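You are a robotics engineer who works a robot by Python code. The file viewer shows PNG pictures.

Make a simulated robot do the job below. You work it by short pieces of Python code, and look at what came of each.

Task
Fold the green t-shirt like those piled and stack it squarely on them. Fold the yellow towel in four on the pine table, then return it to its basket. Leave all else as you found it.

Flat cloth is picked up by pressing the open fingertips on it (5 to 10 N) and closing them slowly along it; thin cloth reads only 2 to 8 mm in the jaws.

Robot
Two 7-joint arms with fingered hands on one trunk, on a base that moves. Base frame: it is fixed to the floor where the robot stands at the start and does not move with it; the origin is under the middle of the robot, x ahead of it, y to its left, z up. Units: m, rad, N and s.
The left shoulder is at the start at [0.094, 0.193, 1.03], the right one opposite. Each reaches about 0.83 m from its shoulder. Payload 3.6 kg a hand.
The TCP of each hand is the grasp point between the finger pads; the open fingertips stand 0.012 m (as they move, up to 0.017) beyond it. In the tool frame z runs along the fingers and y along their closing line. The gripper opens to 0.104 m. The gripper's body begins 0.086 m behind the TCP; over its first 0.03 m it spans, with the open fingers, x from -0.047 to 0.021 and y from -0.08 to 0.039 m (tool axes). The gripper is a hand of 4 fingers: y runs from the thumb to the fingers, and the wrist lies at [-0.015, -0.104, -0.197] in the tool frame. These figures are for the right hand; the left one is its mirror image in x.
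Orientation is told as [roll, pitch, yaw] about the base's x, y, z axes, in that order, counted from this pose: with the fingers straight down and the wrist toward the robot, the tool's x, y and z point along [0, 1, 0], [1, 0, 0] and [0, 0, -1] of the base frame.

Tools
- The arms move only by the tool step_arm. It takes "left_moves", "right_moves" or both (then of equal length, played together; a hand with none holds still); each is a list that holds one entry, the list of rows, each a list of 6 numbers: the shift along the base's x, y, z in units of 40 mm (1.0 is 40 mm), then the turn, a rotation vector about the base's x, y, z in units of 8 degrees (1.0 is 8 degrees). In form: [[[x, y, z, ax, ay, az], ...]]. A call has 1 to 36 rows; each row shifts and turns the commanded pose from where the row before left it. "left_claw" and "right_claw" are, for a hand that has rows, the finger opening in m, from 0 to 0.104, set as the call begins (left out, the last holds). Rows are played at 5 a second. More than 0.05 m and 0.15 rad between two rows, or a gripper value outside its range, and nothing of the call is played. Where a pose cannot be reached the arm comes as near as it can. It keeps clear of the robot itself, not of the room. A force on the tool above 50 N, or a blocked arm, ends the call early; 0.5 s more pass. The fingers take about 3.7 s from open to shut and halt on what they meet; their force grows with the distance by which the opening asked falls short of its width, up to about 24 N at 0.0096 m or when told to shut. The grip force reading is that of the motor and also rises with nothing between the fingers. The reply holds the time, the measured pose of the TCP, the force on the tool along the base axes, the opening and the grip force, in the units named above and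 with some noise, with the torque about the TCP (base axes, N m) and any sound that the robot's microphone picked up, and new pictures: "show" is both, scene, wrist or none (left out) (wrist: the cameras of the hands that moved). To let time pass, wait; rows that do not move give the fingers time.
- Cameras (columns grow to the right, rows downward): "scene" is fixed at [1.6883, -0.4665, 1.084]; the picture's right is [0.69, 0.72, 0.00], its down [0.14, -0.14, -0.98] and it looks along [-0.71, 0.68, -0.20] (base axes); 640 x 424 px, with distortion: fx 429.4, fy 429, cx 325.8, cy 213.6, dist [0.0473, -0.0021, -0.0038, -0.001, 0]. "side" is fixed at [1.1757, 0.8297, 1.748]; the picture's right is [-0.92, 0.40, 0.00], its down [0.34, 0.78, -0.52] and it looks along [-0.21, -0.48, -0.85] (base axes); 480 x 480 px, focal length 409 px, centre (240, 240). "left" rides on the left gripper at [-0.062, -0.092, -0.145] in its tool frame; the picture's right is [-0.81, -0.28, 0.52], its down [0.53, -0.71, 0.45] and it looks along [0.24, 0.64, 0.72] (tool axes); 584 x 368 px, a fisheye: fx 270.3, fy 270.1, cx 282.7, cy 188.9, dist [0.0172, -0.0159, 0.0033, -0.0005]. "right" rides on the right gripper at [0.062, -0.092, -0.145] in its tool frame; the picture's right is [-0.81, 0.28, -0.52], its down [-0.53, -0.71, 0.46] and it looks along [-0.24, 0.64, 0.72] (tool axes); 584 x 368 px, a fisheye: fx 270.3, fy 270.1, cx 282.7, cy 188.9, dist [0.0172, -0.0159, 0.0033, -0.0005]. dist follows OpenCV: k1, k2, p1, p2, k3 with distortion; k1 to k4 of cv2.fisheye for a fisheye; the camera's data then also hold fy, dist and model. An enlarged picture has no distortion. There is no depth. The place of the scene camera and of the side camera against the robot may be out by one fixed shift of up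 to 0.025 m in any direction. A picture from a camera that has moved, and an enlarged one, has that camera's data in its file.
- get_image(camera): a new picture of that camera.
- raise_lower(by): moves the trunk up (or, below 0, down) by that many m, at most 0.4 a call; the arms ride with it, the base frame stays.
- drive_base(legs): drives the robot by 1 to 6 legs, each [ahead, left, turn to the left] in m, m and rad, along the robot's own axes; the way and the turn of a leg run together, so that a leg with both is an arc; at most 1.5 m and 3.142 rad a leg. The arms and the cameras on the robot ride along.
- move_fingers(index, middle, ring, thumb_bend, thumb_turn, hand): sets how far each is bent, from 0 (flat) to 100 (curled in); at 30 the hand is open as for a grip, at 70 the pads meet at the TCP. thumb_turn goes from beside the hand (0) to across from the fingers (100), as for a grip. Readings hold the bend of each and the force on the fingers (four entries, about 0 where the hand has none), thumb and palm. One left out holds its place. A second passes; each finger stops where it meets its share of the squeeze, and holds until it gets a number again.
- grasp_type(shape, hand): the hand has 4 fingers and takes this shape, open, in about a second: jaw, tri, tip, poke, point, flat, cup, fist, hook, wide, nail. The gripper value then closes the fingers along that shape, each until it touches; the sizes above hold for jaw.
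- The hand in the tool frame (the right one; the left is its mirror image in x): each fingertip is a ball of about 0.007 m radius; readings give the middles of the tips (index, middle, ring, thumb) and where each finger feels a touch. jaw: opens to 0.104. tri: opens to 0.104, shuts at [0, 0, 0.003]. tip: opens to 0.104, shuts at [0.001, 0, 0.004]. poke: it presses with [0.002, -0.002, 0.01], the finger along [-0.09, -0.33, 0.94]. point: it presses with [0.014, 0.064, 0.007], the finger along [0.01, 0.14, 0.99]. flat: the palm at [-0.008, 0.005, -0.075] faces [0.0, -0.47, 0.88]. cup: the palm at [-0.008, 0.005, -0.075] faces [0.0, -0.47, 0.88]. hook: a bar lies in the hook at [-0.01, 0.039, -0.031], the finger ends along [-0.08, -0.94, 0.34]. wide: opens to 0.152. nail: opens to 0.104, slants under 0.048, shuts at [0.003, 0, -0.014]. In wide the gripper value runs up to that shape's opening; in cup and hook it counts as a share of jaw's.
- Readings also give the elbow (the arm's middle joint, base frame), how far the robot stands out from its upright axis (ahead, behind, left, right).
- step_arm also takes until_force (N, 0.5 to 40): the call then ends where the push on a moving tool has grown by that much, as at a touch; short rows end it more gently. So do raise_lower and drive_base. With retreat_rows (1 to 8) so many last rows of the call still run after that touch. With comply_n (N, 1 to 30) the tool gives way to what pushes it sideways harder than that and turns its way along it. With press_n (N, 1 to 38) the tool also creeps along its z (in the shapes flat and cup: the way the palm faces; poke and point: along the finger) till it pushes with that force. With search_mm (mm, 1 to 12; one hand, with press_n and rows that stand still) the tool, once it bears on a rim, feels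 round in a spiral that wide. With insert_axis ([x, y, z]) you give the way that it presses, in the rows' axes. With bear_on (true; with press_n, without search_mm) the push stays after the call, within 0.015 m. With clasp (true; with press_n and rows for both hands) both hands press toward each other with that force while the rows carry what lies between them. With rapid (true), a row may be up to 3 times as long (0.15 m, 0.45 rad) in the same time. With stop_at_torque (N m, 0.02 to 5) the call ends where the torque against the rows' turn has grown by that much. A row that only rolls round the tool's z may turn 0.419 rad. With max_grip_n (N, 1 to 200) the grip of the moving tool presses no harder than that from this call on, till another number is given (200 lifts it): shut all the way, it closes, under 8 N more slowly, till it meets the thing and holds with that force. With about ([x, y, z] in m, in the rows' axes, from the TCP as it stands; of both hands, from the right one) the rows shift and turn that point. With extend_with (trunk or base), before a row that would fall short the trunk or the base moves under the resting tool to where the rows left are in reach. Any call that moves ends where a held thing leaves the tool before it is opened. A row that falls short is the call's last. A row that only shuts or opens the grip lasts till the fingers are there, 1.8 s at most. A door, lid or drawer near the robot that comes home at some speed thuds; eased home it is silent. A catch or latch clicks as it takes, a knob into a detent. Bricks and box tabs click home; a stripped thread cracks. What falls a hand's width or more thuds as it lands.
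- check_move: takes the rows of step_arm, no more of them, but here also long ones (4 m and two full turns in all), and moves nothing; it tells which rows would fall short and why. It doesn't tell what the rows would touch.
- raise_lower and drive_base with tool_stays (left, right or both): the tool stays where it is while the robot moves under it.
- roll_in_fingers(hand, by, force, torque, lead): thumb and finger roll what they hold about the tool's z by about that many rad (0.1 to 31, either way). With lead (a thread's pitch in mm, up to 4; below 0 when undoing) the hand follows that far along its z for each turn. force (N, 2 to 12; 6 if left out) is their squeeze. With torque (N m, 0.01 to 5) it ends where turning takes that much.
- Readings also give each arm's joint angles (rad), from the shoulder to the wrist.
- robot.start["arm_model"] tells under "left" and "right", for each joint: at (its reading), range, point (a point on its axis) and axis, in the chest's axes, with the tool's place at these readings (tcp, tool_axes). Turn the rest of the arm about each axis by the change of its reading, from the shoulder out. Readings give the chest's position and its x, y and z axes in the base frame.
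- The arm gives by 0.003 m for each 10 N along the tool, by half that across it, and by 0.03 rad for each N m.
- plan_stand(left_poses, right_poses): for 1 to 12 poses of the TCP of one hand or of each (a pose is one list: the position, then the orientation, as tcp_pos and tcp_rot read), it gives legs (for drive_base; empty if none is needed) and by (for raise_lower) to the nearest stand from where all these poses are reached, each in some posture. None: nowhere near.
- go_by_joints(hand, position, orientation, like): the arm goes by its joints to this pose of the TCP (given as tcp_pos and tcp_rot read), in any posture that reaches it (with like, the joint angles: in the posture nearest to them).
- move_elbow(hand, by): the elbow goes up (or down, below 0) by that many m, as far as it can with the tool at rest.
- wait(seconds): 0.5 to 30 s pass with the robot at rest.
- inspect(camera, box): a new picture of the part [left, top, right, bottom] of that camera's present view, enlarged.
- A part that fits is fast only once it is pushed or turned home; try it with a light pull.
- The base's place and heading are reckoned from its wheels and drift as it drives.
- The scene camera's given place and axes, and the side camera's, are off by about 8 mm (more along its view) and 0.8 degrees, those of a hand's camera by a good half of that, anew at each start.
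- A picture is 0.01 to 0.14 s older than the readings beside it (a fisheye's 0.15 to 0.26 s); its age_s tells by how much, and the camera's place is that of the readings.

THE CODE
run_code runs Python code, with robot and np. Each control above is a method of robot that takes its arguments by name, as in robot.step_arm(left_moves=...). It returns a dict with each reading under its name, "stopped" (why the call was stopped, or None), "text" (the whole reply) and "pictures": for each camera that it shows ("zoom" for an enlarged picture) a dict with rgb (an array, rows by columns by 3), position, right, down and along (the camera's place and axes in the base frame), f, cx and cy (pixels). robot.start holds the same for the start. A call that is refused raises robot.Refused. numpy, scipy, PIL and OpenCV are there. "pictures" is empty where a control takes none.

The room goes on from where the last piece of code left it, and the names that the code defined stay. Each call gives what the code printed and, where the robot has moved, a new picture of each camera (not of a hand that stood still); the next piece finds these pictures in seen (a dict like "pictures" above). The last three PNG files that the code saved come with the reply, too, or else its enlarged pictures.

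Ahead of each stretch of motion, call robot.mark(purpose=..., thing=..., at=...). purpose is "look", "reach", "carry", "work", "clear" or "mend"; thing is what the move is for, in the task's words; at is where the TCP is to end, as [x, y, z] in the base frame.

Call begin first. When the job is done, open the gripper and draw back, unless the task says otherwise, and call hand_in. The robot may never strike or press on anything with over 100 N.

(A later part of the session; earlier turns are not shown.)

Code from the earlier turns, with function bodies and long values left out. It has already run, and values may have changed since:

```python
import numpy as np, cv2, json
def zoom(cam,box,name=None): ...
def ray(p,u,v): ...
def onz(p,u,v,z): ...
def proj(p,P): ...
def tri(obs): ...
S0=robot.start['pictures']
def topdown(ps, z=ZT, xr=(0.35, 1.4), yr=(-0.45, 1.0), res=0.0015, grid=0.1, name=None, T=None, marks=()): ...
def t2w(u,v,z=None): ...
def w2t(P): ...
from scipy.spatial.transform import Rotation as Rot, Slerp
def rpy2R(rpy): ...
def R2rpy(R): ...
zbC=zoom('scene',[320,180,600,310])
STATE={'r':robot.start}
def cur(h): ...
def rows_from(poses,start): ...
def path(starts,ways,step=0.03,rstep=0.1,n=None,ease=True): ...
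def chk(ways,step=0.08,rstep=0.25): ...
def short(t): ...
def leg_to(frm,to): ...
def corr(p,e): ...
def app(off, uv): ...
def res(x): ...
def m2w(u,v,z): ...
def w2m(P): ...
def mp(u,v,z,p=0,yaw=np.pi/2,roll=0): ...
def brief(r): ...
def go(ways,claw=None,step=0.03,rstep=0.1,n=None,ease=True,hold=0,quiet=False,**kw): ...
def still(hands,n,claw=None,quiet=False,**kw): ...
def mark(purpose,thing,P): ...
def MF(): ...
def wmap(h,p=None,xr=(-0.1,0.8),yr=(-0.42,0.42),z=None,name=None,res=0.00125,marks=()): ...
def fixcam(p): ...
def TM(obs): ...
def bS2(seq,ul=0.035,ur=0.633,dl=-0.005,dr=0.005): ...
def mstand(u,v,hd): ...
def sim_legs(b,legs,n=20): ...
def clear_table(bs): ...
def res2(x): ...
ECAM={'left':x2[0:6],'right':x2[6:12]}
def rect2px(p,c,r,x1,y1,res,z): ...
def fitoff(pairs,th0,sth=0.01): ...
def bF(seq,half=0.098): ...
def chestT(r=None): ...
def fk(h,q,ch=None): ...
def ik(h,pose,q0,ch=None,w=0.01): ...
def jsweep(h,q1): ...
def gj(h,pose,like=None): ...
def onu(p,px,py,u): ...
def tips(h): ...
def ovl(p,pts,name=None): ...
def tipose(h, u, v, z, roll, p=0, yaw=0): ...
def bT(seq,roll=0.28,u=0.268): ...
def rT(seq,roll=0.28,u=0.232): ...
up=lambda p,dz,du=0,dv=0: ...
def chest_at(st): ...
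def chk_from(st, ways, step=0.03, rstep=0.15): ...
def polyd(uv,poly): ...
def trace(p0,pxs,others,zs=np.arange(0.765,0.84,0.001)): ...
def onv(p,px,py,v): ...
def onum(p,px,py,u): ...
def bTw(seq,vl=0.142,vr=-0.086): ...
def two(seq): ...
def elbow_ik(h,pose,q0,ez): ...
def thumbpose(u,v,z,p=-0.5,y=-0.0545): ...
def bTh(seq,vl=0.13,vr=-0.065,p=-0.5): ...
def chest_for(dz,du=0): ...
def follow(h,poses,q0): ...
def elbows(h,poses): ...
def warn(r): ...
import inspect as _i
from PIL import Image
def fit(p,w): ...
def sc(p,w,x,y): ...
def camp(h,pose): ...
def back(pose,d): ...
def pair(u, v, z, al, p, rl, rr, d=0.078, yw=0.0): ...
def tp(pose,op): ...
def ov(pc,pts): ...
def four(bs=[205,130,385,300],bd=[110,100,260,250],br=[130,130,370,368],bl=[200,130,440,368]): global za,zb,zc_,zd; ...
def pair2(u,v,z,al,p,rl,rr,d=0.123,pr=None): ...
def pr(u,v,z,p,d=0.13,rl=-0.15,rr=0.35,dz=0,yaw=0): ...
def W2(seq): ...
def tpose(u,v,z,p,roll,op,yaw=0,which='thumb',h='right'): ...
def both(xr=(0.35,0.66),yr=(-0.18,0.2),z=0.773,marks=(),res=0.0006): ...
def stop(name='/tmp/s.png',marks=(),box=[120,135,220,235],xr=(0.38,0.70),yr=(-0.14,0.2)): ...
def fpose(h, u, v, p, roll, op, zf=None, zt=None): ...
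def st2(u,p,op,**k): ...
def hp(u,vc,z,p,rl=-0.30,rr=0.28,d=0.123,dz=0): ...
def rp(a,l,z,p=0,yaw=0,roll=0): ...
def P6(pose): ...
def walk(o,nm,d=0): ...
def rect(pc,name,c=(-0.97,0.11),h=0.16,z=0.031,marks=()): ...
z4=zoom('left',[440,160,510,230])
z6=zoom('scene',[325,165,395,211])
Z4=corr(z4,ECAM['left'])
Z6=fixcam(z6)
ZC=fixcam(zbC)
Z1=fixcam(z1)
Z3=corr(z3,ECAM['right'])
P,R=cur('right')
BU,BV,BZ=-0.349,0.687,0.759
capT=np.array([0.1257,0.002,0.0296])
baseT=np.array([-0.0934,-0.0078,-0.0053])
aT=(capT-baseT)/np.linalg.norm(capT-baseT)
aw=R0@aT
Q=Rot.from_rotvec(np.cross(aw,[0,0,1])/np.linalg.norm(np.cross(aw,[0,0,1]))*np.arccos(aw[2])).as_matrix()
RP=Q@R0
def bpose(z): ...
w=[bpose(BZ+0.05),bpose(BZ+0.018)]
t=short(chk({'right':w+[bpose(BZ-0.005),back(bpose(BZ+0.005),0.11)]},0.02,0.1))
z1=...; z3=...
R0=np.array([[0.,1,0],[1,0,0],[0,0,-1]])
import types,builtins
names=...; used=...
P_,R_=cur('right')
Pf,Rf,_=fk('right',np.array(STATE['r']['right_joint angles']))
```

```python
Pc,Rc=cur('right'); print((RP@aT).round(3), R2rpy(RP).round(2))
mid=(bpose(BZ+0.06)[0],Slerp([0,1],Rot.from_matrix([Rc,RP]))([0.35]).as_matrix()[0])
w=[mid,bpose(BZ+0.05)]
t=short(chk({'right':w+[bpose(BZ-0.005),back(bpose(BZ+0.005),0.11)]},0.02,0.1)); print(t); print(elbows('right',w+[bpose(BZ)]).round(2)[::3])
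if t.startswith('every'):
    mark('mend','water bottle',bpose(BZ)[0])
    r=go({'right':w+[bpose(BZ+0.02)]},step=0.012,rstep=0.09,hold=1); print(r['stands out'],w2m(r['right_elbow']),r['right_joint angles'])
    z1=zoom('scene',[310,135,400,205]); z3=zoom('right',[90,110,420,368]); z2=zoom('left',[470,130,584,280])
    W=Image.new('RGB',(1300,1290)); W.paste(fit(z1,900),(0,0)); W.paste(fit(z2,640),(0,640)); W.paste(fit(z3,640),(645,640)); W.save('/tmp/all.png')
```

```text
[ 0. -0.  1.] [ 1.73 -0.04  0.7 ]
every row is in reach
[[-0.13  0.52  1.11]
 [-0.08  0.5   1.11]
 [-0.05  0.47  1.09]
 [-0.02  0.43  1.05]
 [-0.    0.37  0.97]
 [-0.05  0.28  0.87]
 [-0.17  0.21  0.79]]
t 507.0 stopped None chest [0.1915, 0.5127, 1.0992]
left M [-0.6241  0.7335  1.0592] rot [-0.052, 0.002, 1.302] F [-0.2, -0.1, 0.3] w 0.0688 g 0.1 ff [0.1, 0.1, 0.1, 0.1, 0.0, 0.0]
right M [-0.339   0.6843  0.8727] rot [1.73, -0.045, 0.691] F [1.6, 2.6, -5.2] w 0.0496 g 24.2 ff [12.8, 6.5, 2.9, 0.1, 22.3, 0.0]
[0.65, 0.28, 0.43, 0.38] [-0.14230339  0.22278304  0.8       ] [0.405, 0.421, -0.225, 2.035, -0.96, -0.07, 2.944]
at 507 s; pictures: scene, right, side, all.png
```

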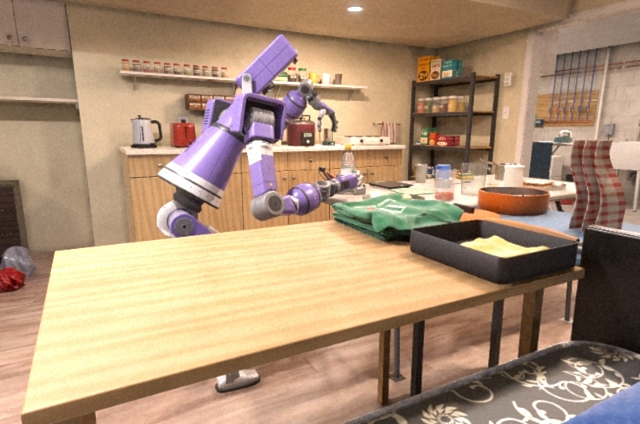

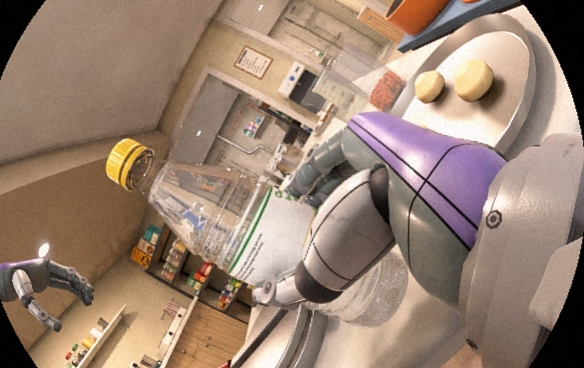

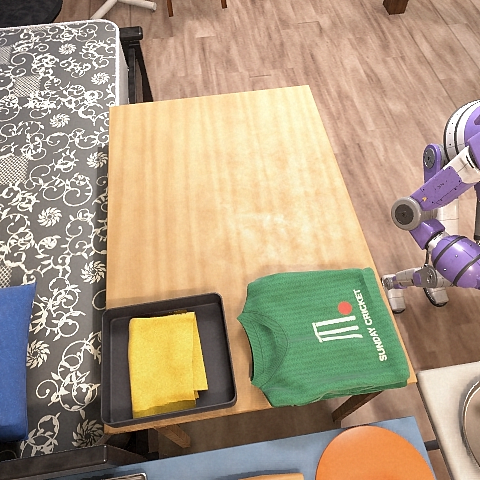

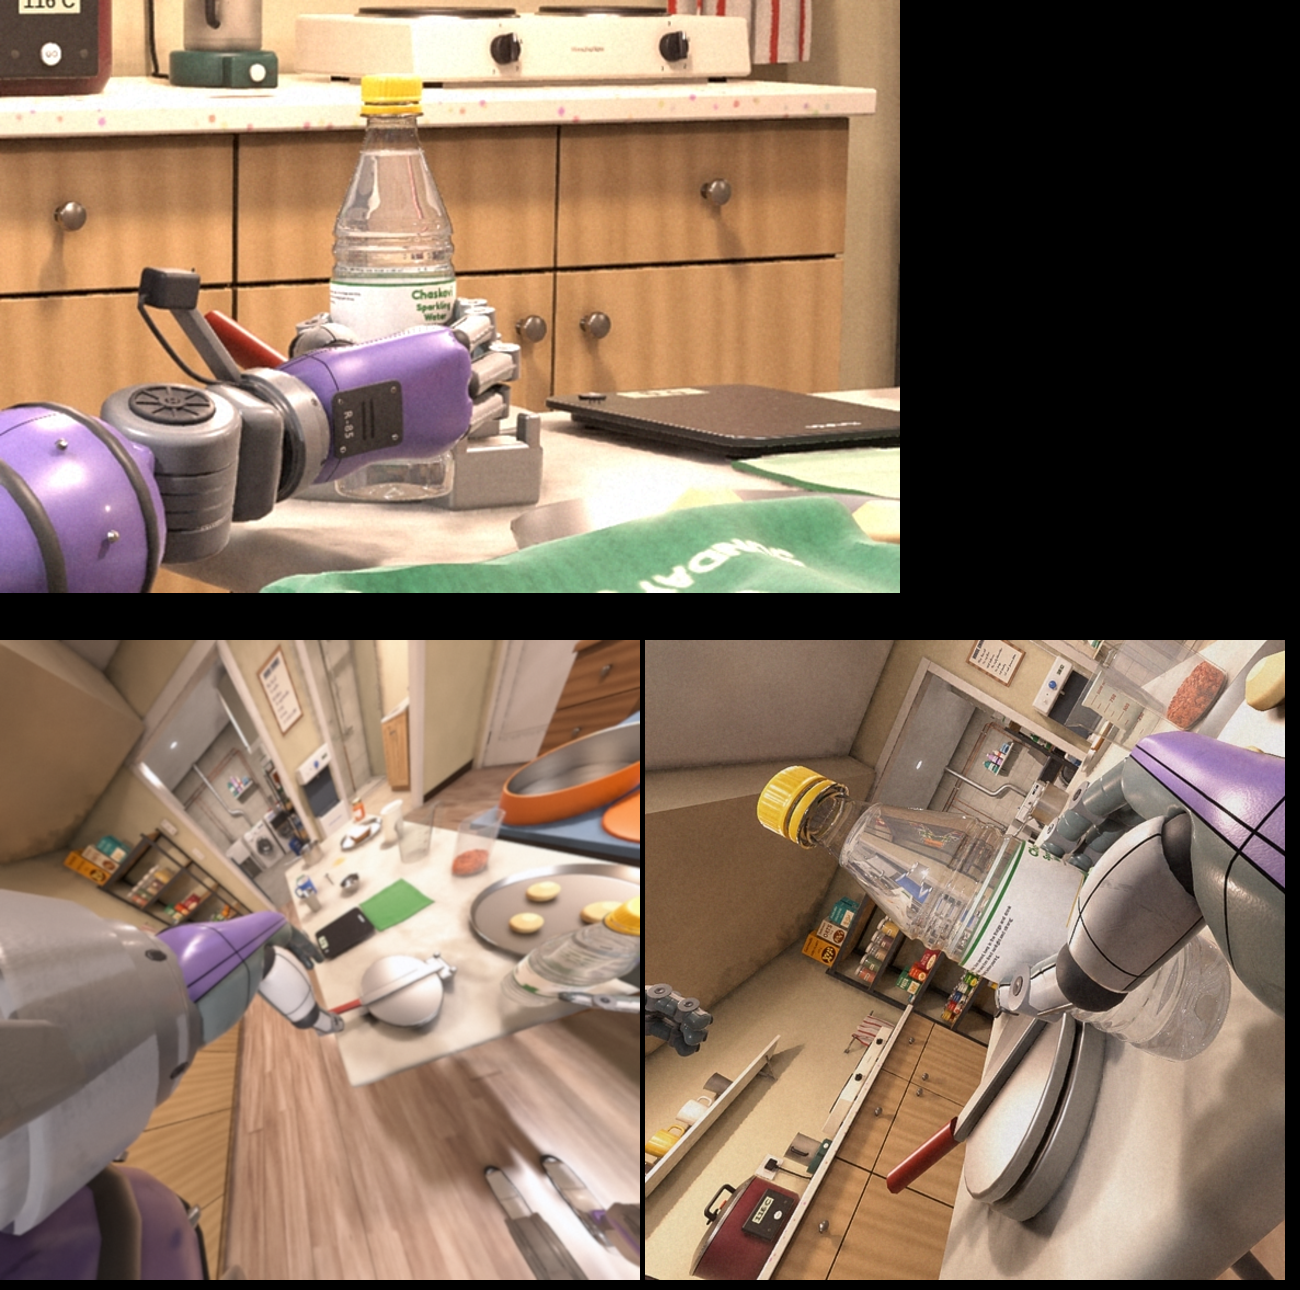

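```python
def remap(src,dst):
    h,w_=dst['rgb'].shape[:2]; uu,vv=np.meshgrid(np.arange(w_),np.arange(h))
    d_=(uu[...,None]-dst['cx'])/dst['f']*np.array(dst['right'])+(vv[...,None]-dst['cy'])/dst['f']*np.array(dst['down'])+np.array(dst['along'])
    uv=proj(src,np.array(src['position'])+d_.reshape(-1,3)).astype(np.float32)
    return cv2.remap(np.ascontiguousarray(src['rgb']),uv[:,0].reshape(h,w_),uv[:,1].reshape(h,w_),cv2.INTER_CUBIC)
def cmp_ref(name='/tmp/all.png'):
    zz=zoom('scene',[310,138,400,208]); a_=remap(zbC,zz); b_=remap(S0['scene'],zz)
    ims_=[Image.fromarray(i).crop((190,0,380,422)).resize((418,928),Image.LANCZOS) for i in (b_,a_,zz['rgb'])]
    Wd=Image.new('RGB',(1264,928))
    for i,im_ in enumerate(ims_): Wd.paste(im_,(i*423,0))
    Wd.save(name); return zz
zz=cmp_ref()
pl_=corr(robot.get_image(camera='left')['pictures']['left'],ECAM['left'])
Pc,Rc=cur('right')
im=pl_['rgb'].copy(); im=cv2.resize(im[110:290,470:584],None,fx=5,fy=5,interpolation=cv2.INTER_CUBIC)
for X_,rad in ((Pc+Rc@baseT,0.028),(Pc+Rc@capT,0.016)):
    for th in np.linspace(0,2*np.pi,24):
        u_,v_=proj(pl_,X_+rad*np.array([np.cos(th),np.sin(th),0]))[0]; cv2.circle(im,(int((u_-470+.5)*5),int((v_-110+.5)*5)),2,(255,0,0),-1)
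Image.fromarray(im).save('/tmp/a.png')
```

```text
at 507 s; pictures: all.png, a.png
```

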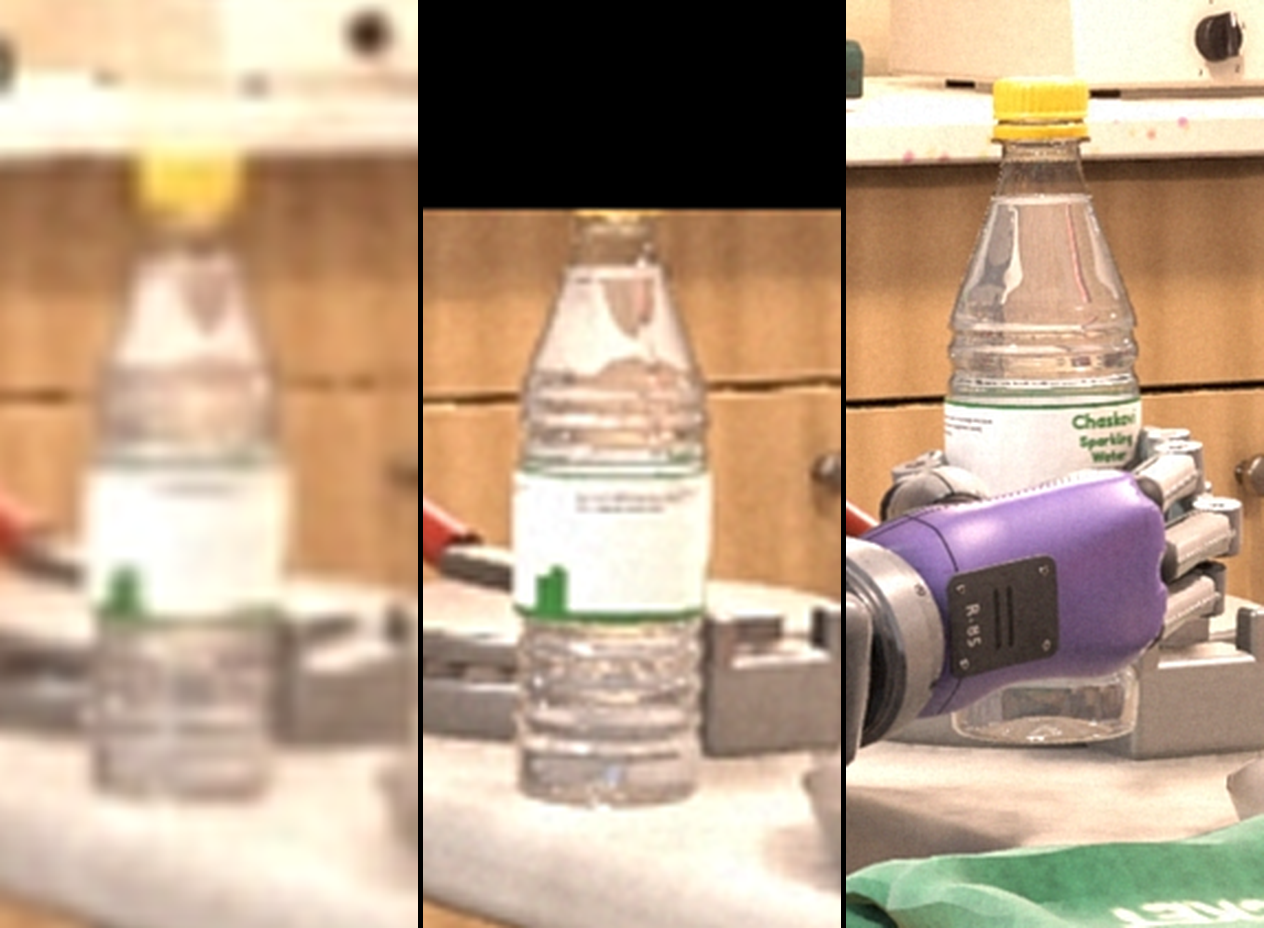

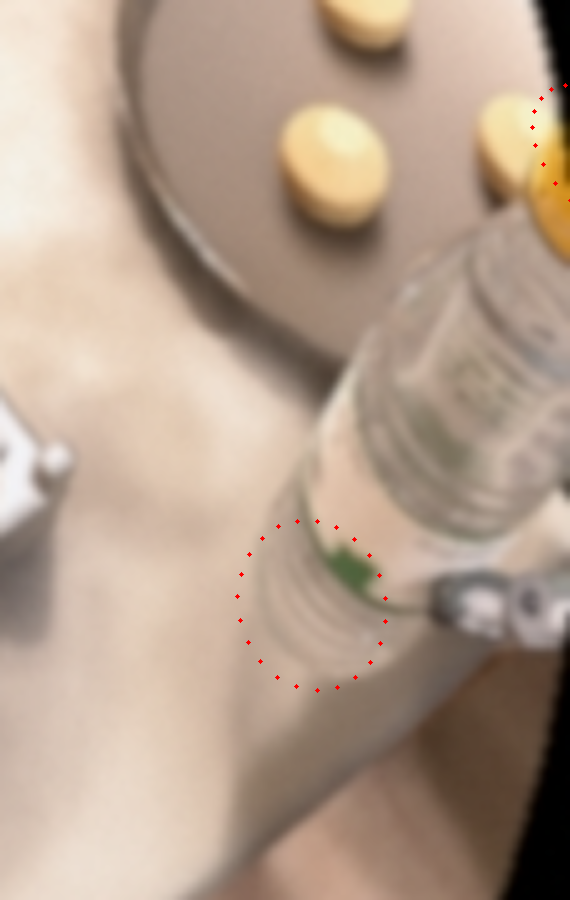

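```python
z2=zoom('left',[545,125,584,175]); z3=zoom('right',[95,130,165,200]); z1=zoom('scene',[334,134,364,154])
W=Image.new('RGB',(1300,1080)); W.paste(fit(z2,640),(0,0)); W.paste(fit(z3,640),(645,0)); W.paste(fit(z1,640),(0,645)); W.save('/tmp/all.png')
```

```text
at 507 s; pictures: all.png
```

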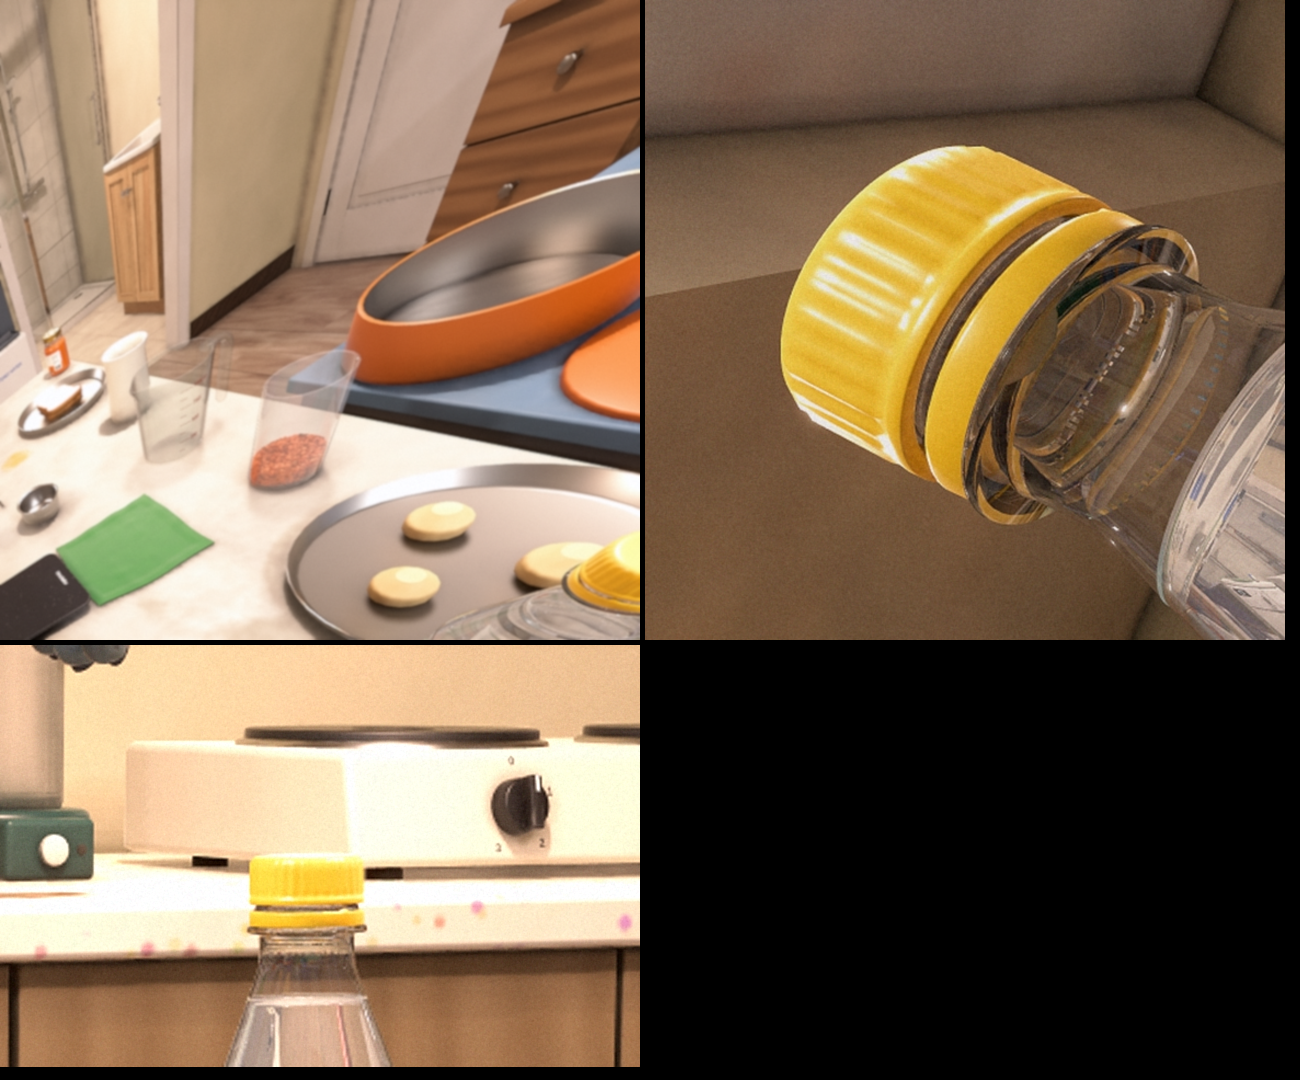

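```python
Z3=corr(z3,ECAM['right']); Z1=fixcam(z1); Pc,Rc=cur('right')
X,e=tri([(Z3,*sc(z3,640,441,374)),(Z1,*sc(z1,640,308,284))]); print('tri',w2m(X).round(4),(Rc.T@(X-Pc)).round(4),e)
dist=np.linalg.norm(X-Z1['position']); Dfl=120/z1['f']*((X-Z1['position'])@np.array(Z1['along'])); print('flange dia',Dfl)
o1,d1=ray(Z3,*sc(z3,640,352,519)); o2,d2=ray(Z3,*sc(z3,640,538,236)); d1/=np.linalg.norm(d1); d2/=np.linalg.norm(d2)
ang=np.arccos(d1@d2); dd_=Dfl/2/np.tan(ang/2); dm=(d1+d2)/np.linalg.norm(d1+d2); X2=o1+dm*dd_; print('size',w2m(X2).round(4),(Rc.T@(X2-Pc)).round(4))
print('base',w2m(Pc+Rc@baseT).round(4),'grip centre',w2m(Pc+Rc@np.array([0.003,-0.0055,0.004])).round(4))
# left camera ray on flange
Z2=corr(z2,ECAM['left']); 
for Xq in (X,X2): print(proj(Z2,Xq)[0]*640/584)
```

```text
tri [-0.3482  0.6882  0.9793] [0.1037 0.0027 0.0266] [0.0007, 0.0007]
flange dia 0.03304095256415966
size [-0.3461  0.6833  0.9773] [ 0.1025 -0.0002  0.0217]
base [-0.3489  0.6868  0.7794] grip centre [-0.3451  0.6817  0.876 ]
[595.22587075 588.84007659]
[613.79541302 595.200217  ]
at 507 s; pictures: none, as the robot has not moved
```

```python
tgt=bpose(BZ-0.008); tgt=(tgt[0]+(m2w(-0.003,0.003,0)-m2w(0,0,0)),tgt[1])
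mark('mend','water bottle',tgt[0])
r=go({'right':[tgt]},step=0.003,ease=False,until_force=5.5); print(r['right_fingertips'])
zz=cmp_ref()
```

```text
t 509.3 stopped None chest [0.1915, 0.5125, 1.0992]
left M [-0.6242  0.7332  1.0593] rot [-0.052, 0.002, 1.302] F [0.0, -0.3, 0.3] w 0.0688 g 0.0 ff [0.0, 0.0, 0.0, 0.0, 0.0, 0.1]
right M [-0.3423  0.6881  0.8466] rot [1.731, -0.047, 0.7] F [1.5, 2.7, -0.3] w 0.0496 g 24.4 ff [13.4, 6.2, 2.3, 0.0, 21.4, 0.0]
[[0.0069, 0.0298, 0.0038], [-0.0109, 0.0304, 0.0039], [-0.0283, 0.0295, 0.0005], [0.0008, -0.0415, 0.0033]]
at 509 s; pictures: scene, right, side, all.png
```

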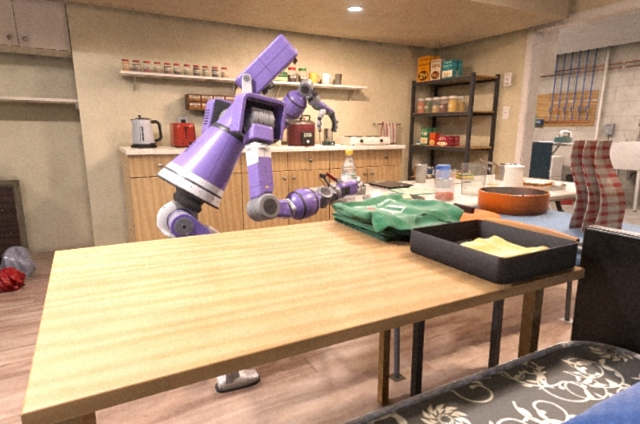

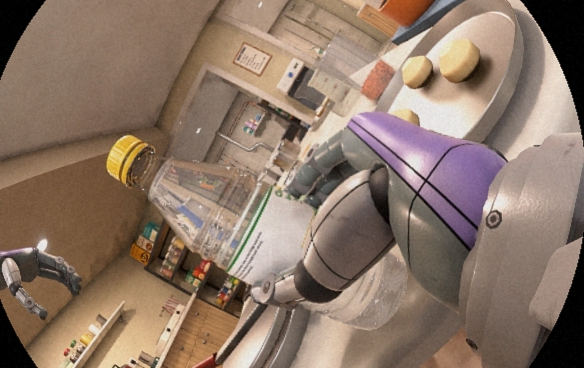

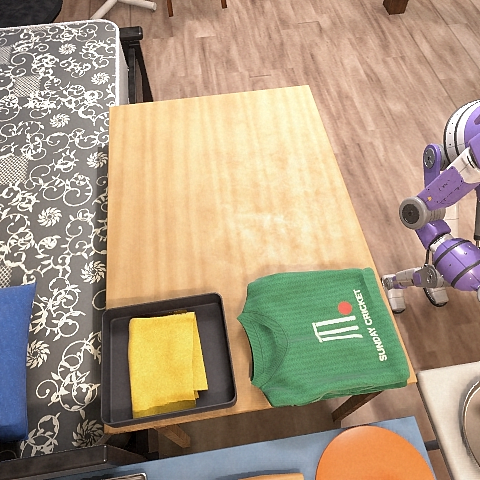

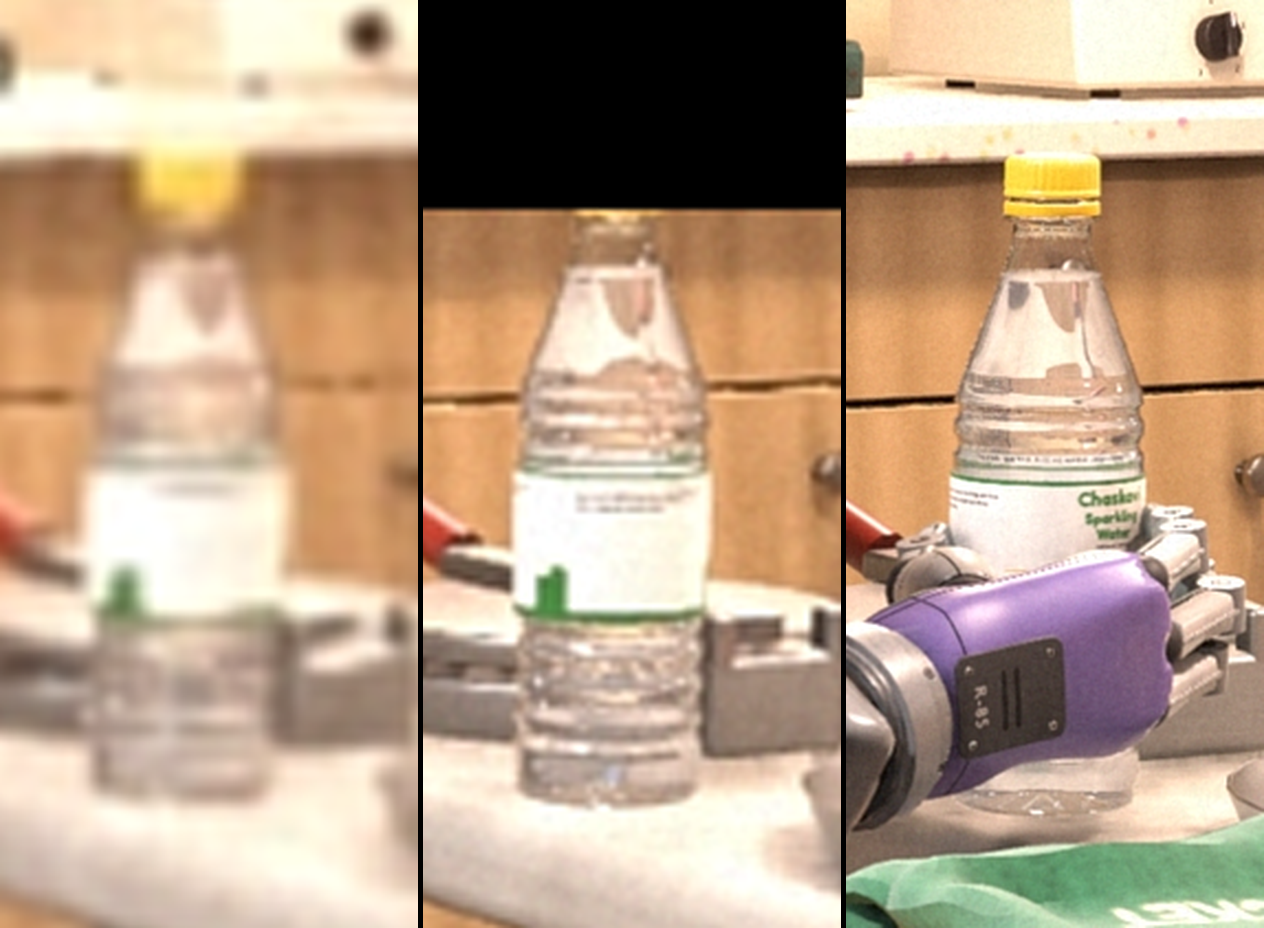

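```python
mark('clear','water bottle',back(cur('right'),0.08)[0])
r=still(['right'],8,claw=0.104); print(r['right_fingertips'])
Rb=up(back(cur('right'),0.08),0.025)
CL=mp(-0.349,0.689,1.035,0,np.pi/2-0.75,0)
ways={'right':[up(back(cur('right'),0.05),0.012),Rb],'left':[mp(-0.50,0.715,1.06,0,np.pi/2-0.35,0),CL]}
t=short(chk(ways,0.02,0.1)); print(t, elbows('right',ways['right'])[-1].round(2), elbows('left',ways['left'])[-1].round(2))
if t.startswith('every'):
    mark('mend','water bottle',up(CL,-0.07)[0])
    r=go(ways,step=0.022,rstep=0.08); print(r['stands out'])
    z1=zoom('scene',[320,125,380,205]); z2=zoom('left',[250,170,420,340])
    W=Image.new('RGB',(1300,640)); W.paste(fit(z1,640),(0,0)); W.paste(fit(z2,640),(645,0)); W.save('/tmp/all.png')
```

```text
t 513.5 stopped None chest [0.1914, 0.5124, 1.0991]
left M [-0.6242  0.7331  1.0593] rot [-0.052, 0.002, 1.302] F [-0.2, -0.3, 0.4] w 0.0688 g 0.1 ff [0.0, 0.0, 0.0, 0.1, 0.1, 0.0]
right M [-0.3423  0.6881  0.8469] rot [1.73, -0.044, 0.7] F [1.1, 2.8, 0.5] w 0.1024 g 0.1 ff [0.1, 0.0, 0.1, 0.0, 0.0, 0.1]
[[0.0065, 0.0569, 0.0022], [-0.0119, 0.0588, 0.0034], [-0.0279, 0.0596, -0.0005], [0.0003, -0.0599, 0.0009]]
every row is in reach [-0.13  0.17  0.81] [-0.64  0.55  1.05]
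t 516.9 stopped None chest [0.1915, 0.5126, 1.0982]
left M [-0.3489  0.6888  1.0347] rot [-0.002, 0.003, 0.551] F [-0.1, -0.4, 0.3] w 0.0688 g 0.1 ff [0.1, 0.1, 0.1, 0.0, 0.0, 0.1]
right M [-0.2778  0.6436  0.8575] rot [1.73, -0.044, 0.7] F [1.2, 2.6, 0.0] w 0.1024 g 0.1 ff [0.1, 0.0, 0.0, 0.1, 0.0, 0.0]
[0.6, 0.28, 0.28, 0.4]
at 517 s; pictures: scene, right, left, side, all.png
```

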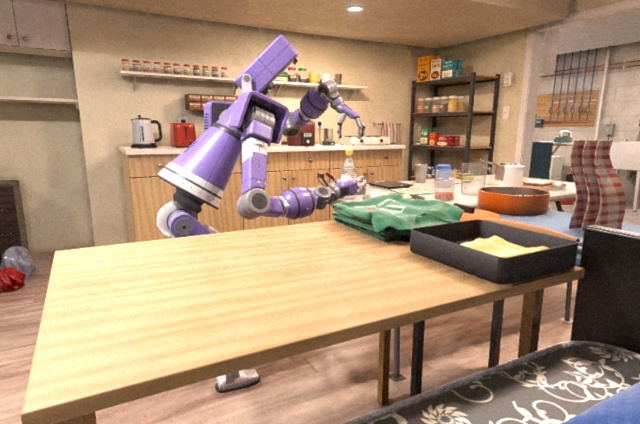

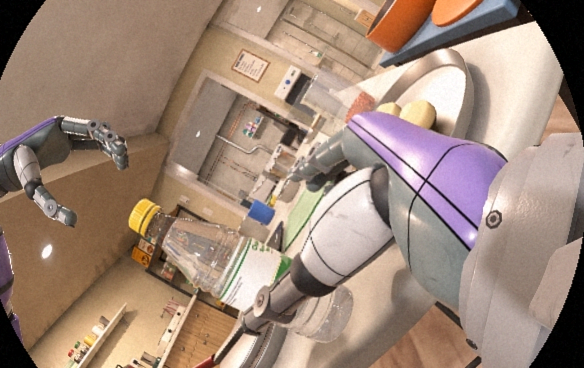

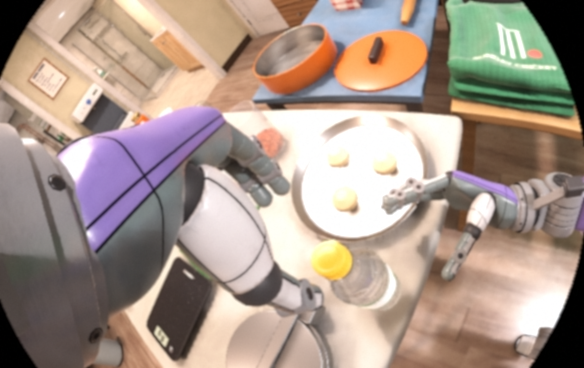

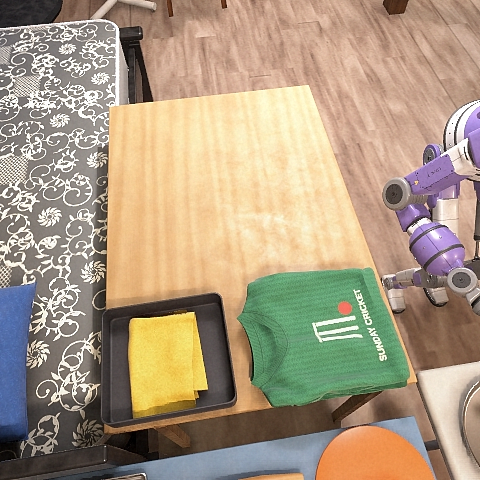

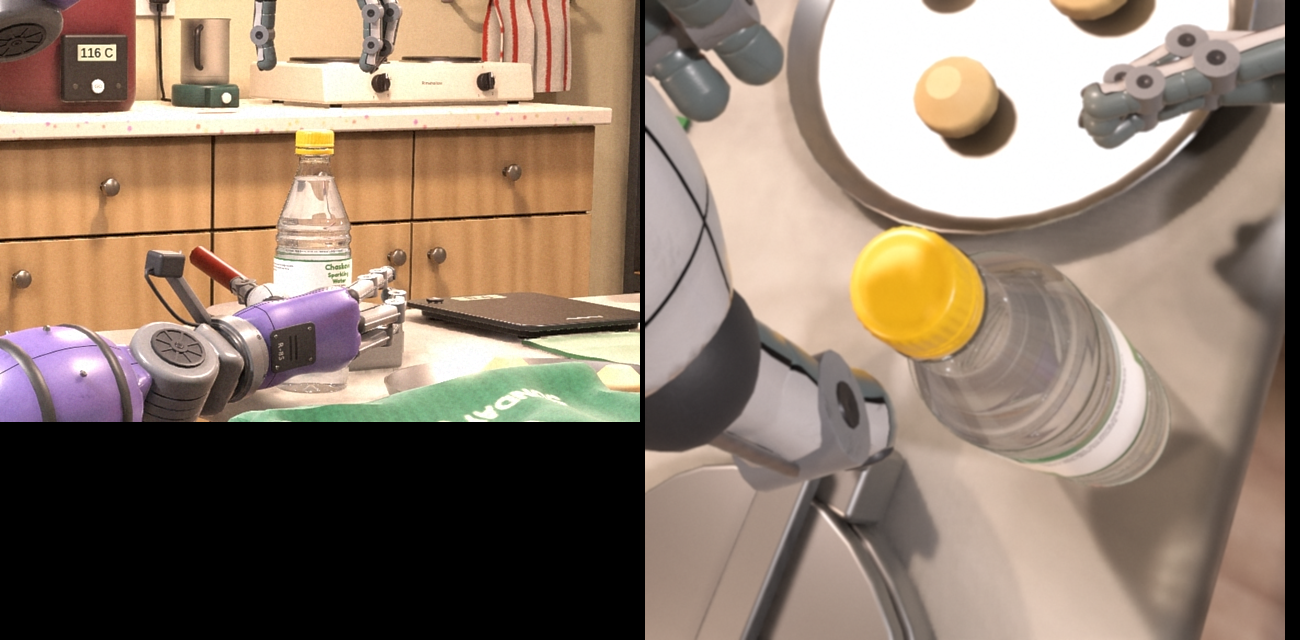

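```python
Z1=fixcam(z1); Z2=corr(z2,ECAM['left']); Zr=corr(seen['right'],ECAM['right'])
print(TM([(Z1,*sc(z1,640,314,130)),(Z2,*sc(z2,640,258,282))]))
print(TM([(Zr,139.5,213.5),(Z2,*sc(z2,640,258,282))]))
cp,_=TM([(Z1,*sc(z1,640,314,130)),(Z2,*sc(z2,640,258,282)),(Zr,139.5,213.5)]); print(cp)
y0=np.pi/2-0.75; dy=np.deg2rad(86)
def cpose(u,v,z,yaw):
    Rr=mp(0,0,0,0,yaw,0)[1]; return (m2w(u,v,z)-Rr@np.array([0.002,0,0]),Rr)
CG=cpose(cp[0],cp[1],cp[2]-0.0055,y0)
w=[up(CG,0.02),CG,up(CG,0.004),cpose(cp[0]-0.004,cp[1]+0.002,cp[2]-0.001,y0+dy/2),cpose(cp[0]-0.008,cp[1]+0.003,cp[2]-0.001,y0+dy),cpose(cp[0]-0.008,cp[1]+0.003,cp[2]+0.08,y0+dy)]
print(short(chk({'left':w},0.02,0.15)),elbows('left',w)[::4].round(2))
```

```text
(array([-0.3446,  0.6885,  0.9734]), [0.0014, 0.0014])
(array([-0.3455,  0.6884,  0.9697]), [0.0007, 0.0007])
[-0.3456  0.6892  0.9717]
every row is in reach [[-0.67  0.55  1.07]
 [-0.66  0.55  1.05]
 [-0.64  0.55  1.06]
 [-0.6   0.55  1.07]
 [-0.58  0.54  1.13]
 [-0.56  0.52  1.2 ]]
at 517 s; pictures: scene, side
```

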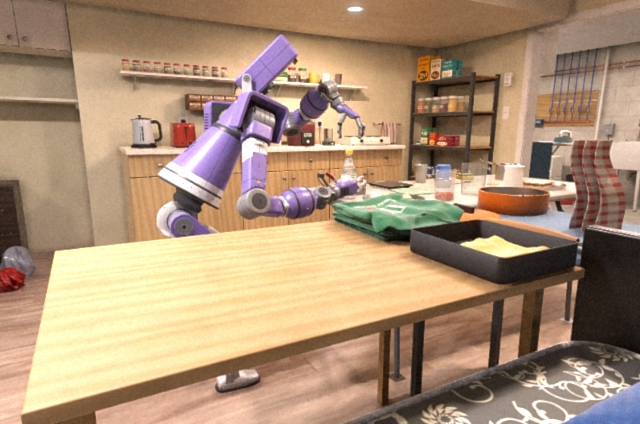

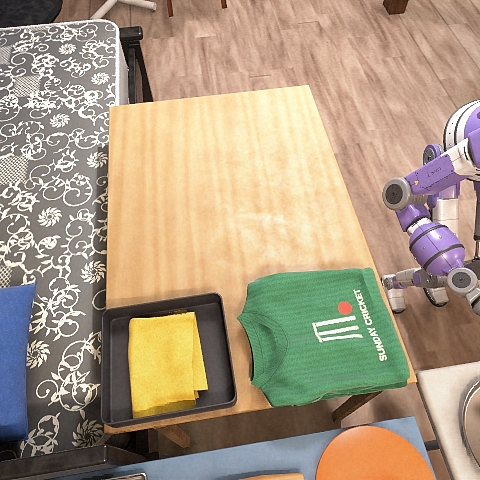

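```python
CG=cpose(cp[0],cp[1],cp[2]-0.006,y0)
mark('mend','water bottle',CG[0])
r=go({'left':[CG]},claw=0.05,step=0.012,quiet=True); brief(r)
r=still(['left'],8,claw=0.0,max_grip_n=14); print(r['left_fingertips'])
z1=zoom('scene',[320,125,380,205]); z2=zoom('left',[230,150,400,320])
W=Image.new('RGB',(1300,640)); W.paste(fit(z1,640),(0,0)); W.paste(fit(z2,640),(645,0)); W.save('/tmp/all.png')
```

```text
t 518.8 stopped None chest [0.1915, 0.5126, 1.0982]
left M [-0.3447  0.6873  0.9661] rot [0.0, -0.005, 0.552] F [0.0, -0.3, 0.0] w 0.0492 g 0.2 ff [0.0, 0.1, 0.0, 0.1, 0.0, 0.0]
right M [-0.2778  0.6437  0.8573] rot [1.73, -0.044, 0.7] F [1.2, 2.6, 0.0] w 0.1024 g 0.0 ff [0.0, 0.0, 0.0, 0.0, 0.0, 0.0]
t 521.8 stopped None chest [0.1915, 0.5126, 1.0982]
left M [-0.3449  0.6873  0.966 ] rot [0.0, -0.005, 0.552] F [-0.3, -0.9, 0.1] w 0.0212 g 12.5 ff [6.7, 5.2, 0.0, 0.0, 11.5, 0.0]
right M [-0.2778  0.6437  0.8574] rot [1.73, -0.044, 0.7] F [1.2, 2.6, 0.0] w 0.1024 g 0.1 ff [0.1, 0.0, 0.0, 0.0, 0.1, 0.0]
[[-0.0068, 0.0142, 0.0041], [0.0112, 0.0163, 0.0036], [0.0281, 0.008, -0.0001], [-0.0012, -0.0229, 0.0033]]
at 522 s; pictures: scene, left, side, all.png
```

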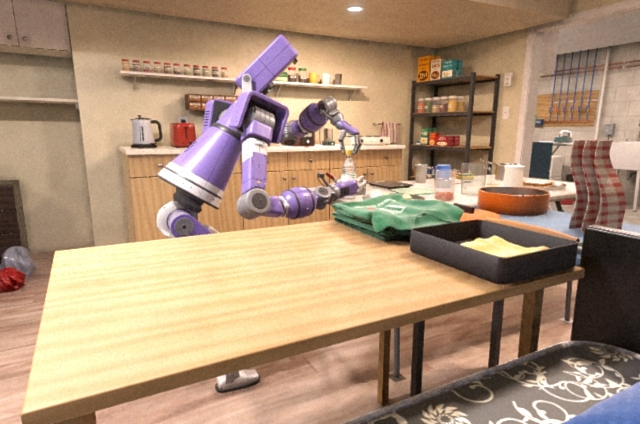

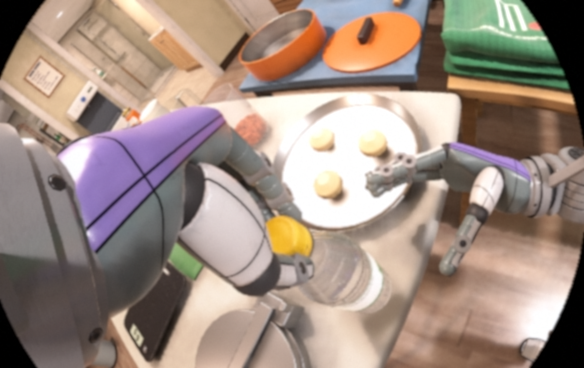

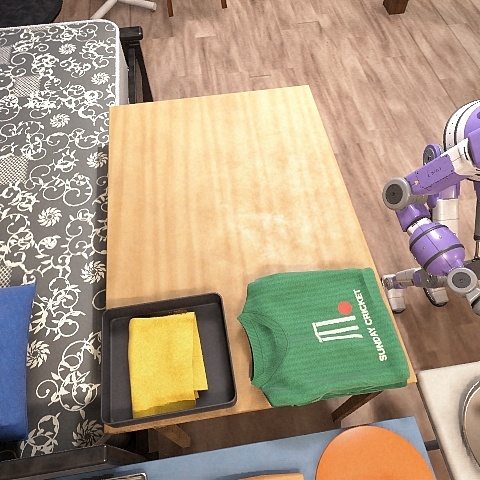

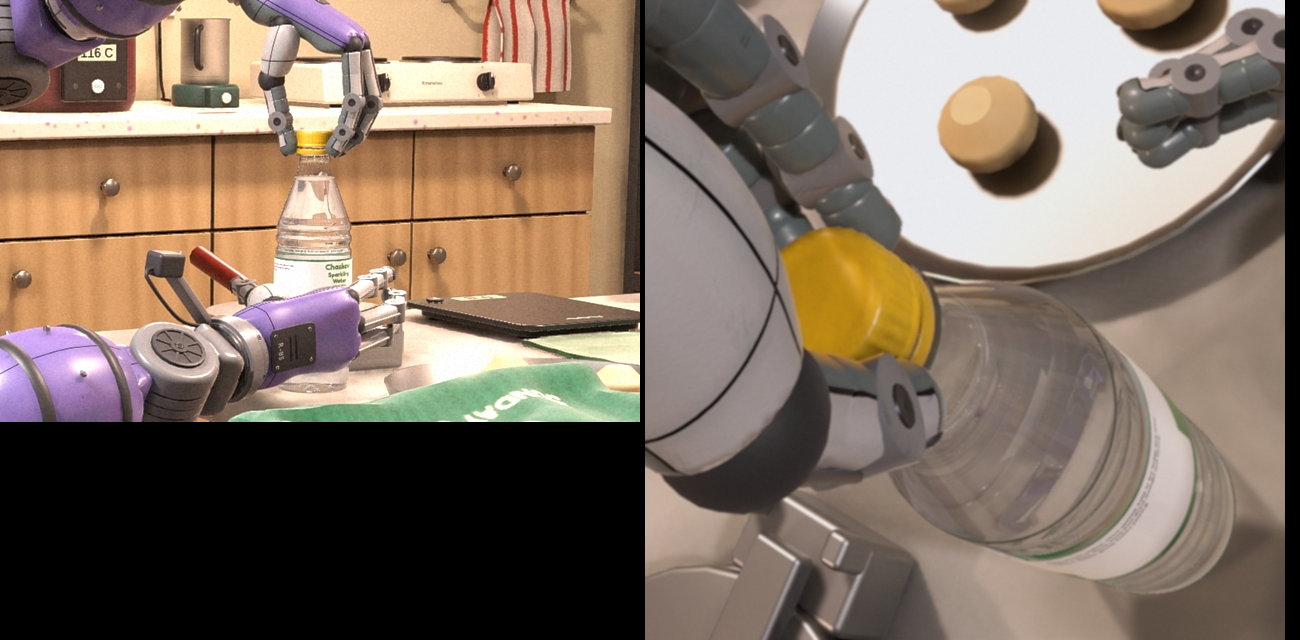

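```python
Pc,Rc=cur('left'); cT=np.array([0.001,-0.002,0]); c0=Pc+Rc@cT; sh=m2w(-0.008,0.003,0)-m2w(0,0,0)
def turned(f_,dz): 
    Rr=Rot.from_rotvec([0,0,dy*f_]).as_matrix()@Rc; return (c0+sh*f_+[0,0,dz]-Rr@cT,Rr)
w=[turned(0.03,0.004),turned(0.5,0.004),turned(1,0.004)]
t=short(chk({'left':w},0.02,0.15)); print(t)
if t.startswith('every'):
    mark('mend','water bottle',turned(1,0)[0])
    r=go({'left':w},step=0.002,rstep=0.1); print(r['left_fingertips'])
    r=go({'left':[turned(1,-0.001)]},step=0.0017,ease=False,until_force=5.5)
    zz=cmp_ref()
```

```text
every row is in reach
t 526.1 stopped None chest [0.1914, 0.5126, 1.1]
left M [-0.3556  0.6916  0.9703] rot [0.002, -0.003, 2.049] F [-0.3, -0.6, -5.1] w 0.0196 g 14.0 ff [6.5, 5.8, 0.0, 0.0, 12.1, 0.1]
right M [-0.2779  0.6439  0.8572] rot [1.73, -0.044, 0.7] F [0.9, 2.2, 0.3] w 0.1024 g 0.1 ff [0.0, 0.0, 0.1, 0.0, 0.0, 0.1]
[[-0.0068, 0.0142, 0.0041], [0.0117, 0.0159, 0.0039], [0.0281, 0.008, -0.0001], [-0.0002, -0.0234, 0.0029]]
t 527.5 stopped None chest [0.1915, 0.5126, 1.0987]
left M [-0.3557  0.6921  0.9666] rot [0.002, -0.005, 2.049] F [0.4, 0.0, -1.0] w 0.0196 g 14.1 ff [6.8, 6.1, 0.0, 0.0, 12.5, 0.1]
right M [-0.2778  0.6438  0.8574] rot [1.73, -0.044, 0.7] F [0.9, 2.2, 0.4] w 0.1024 g 0.0 ff [0.0, 0.0, 0.1, 0.0, 0.1, 0.0]
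at 527 s; pictures: scene, left, side, all.png
```

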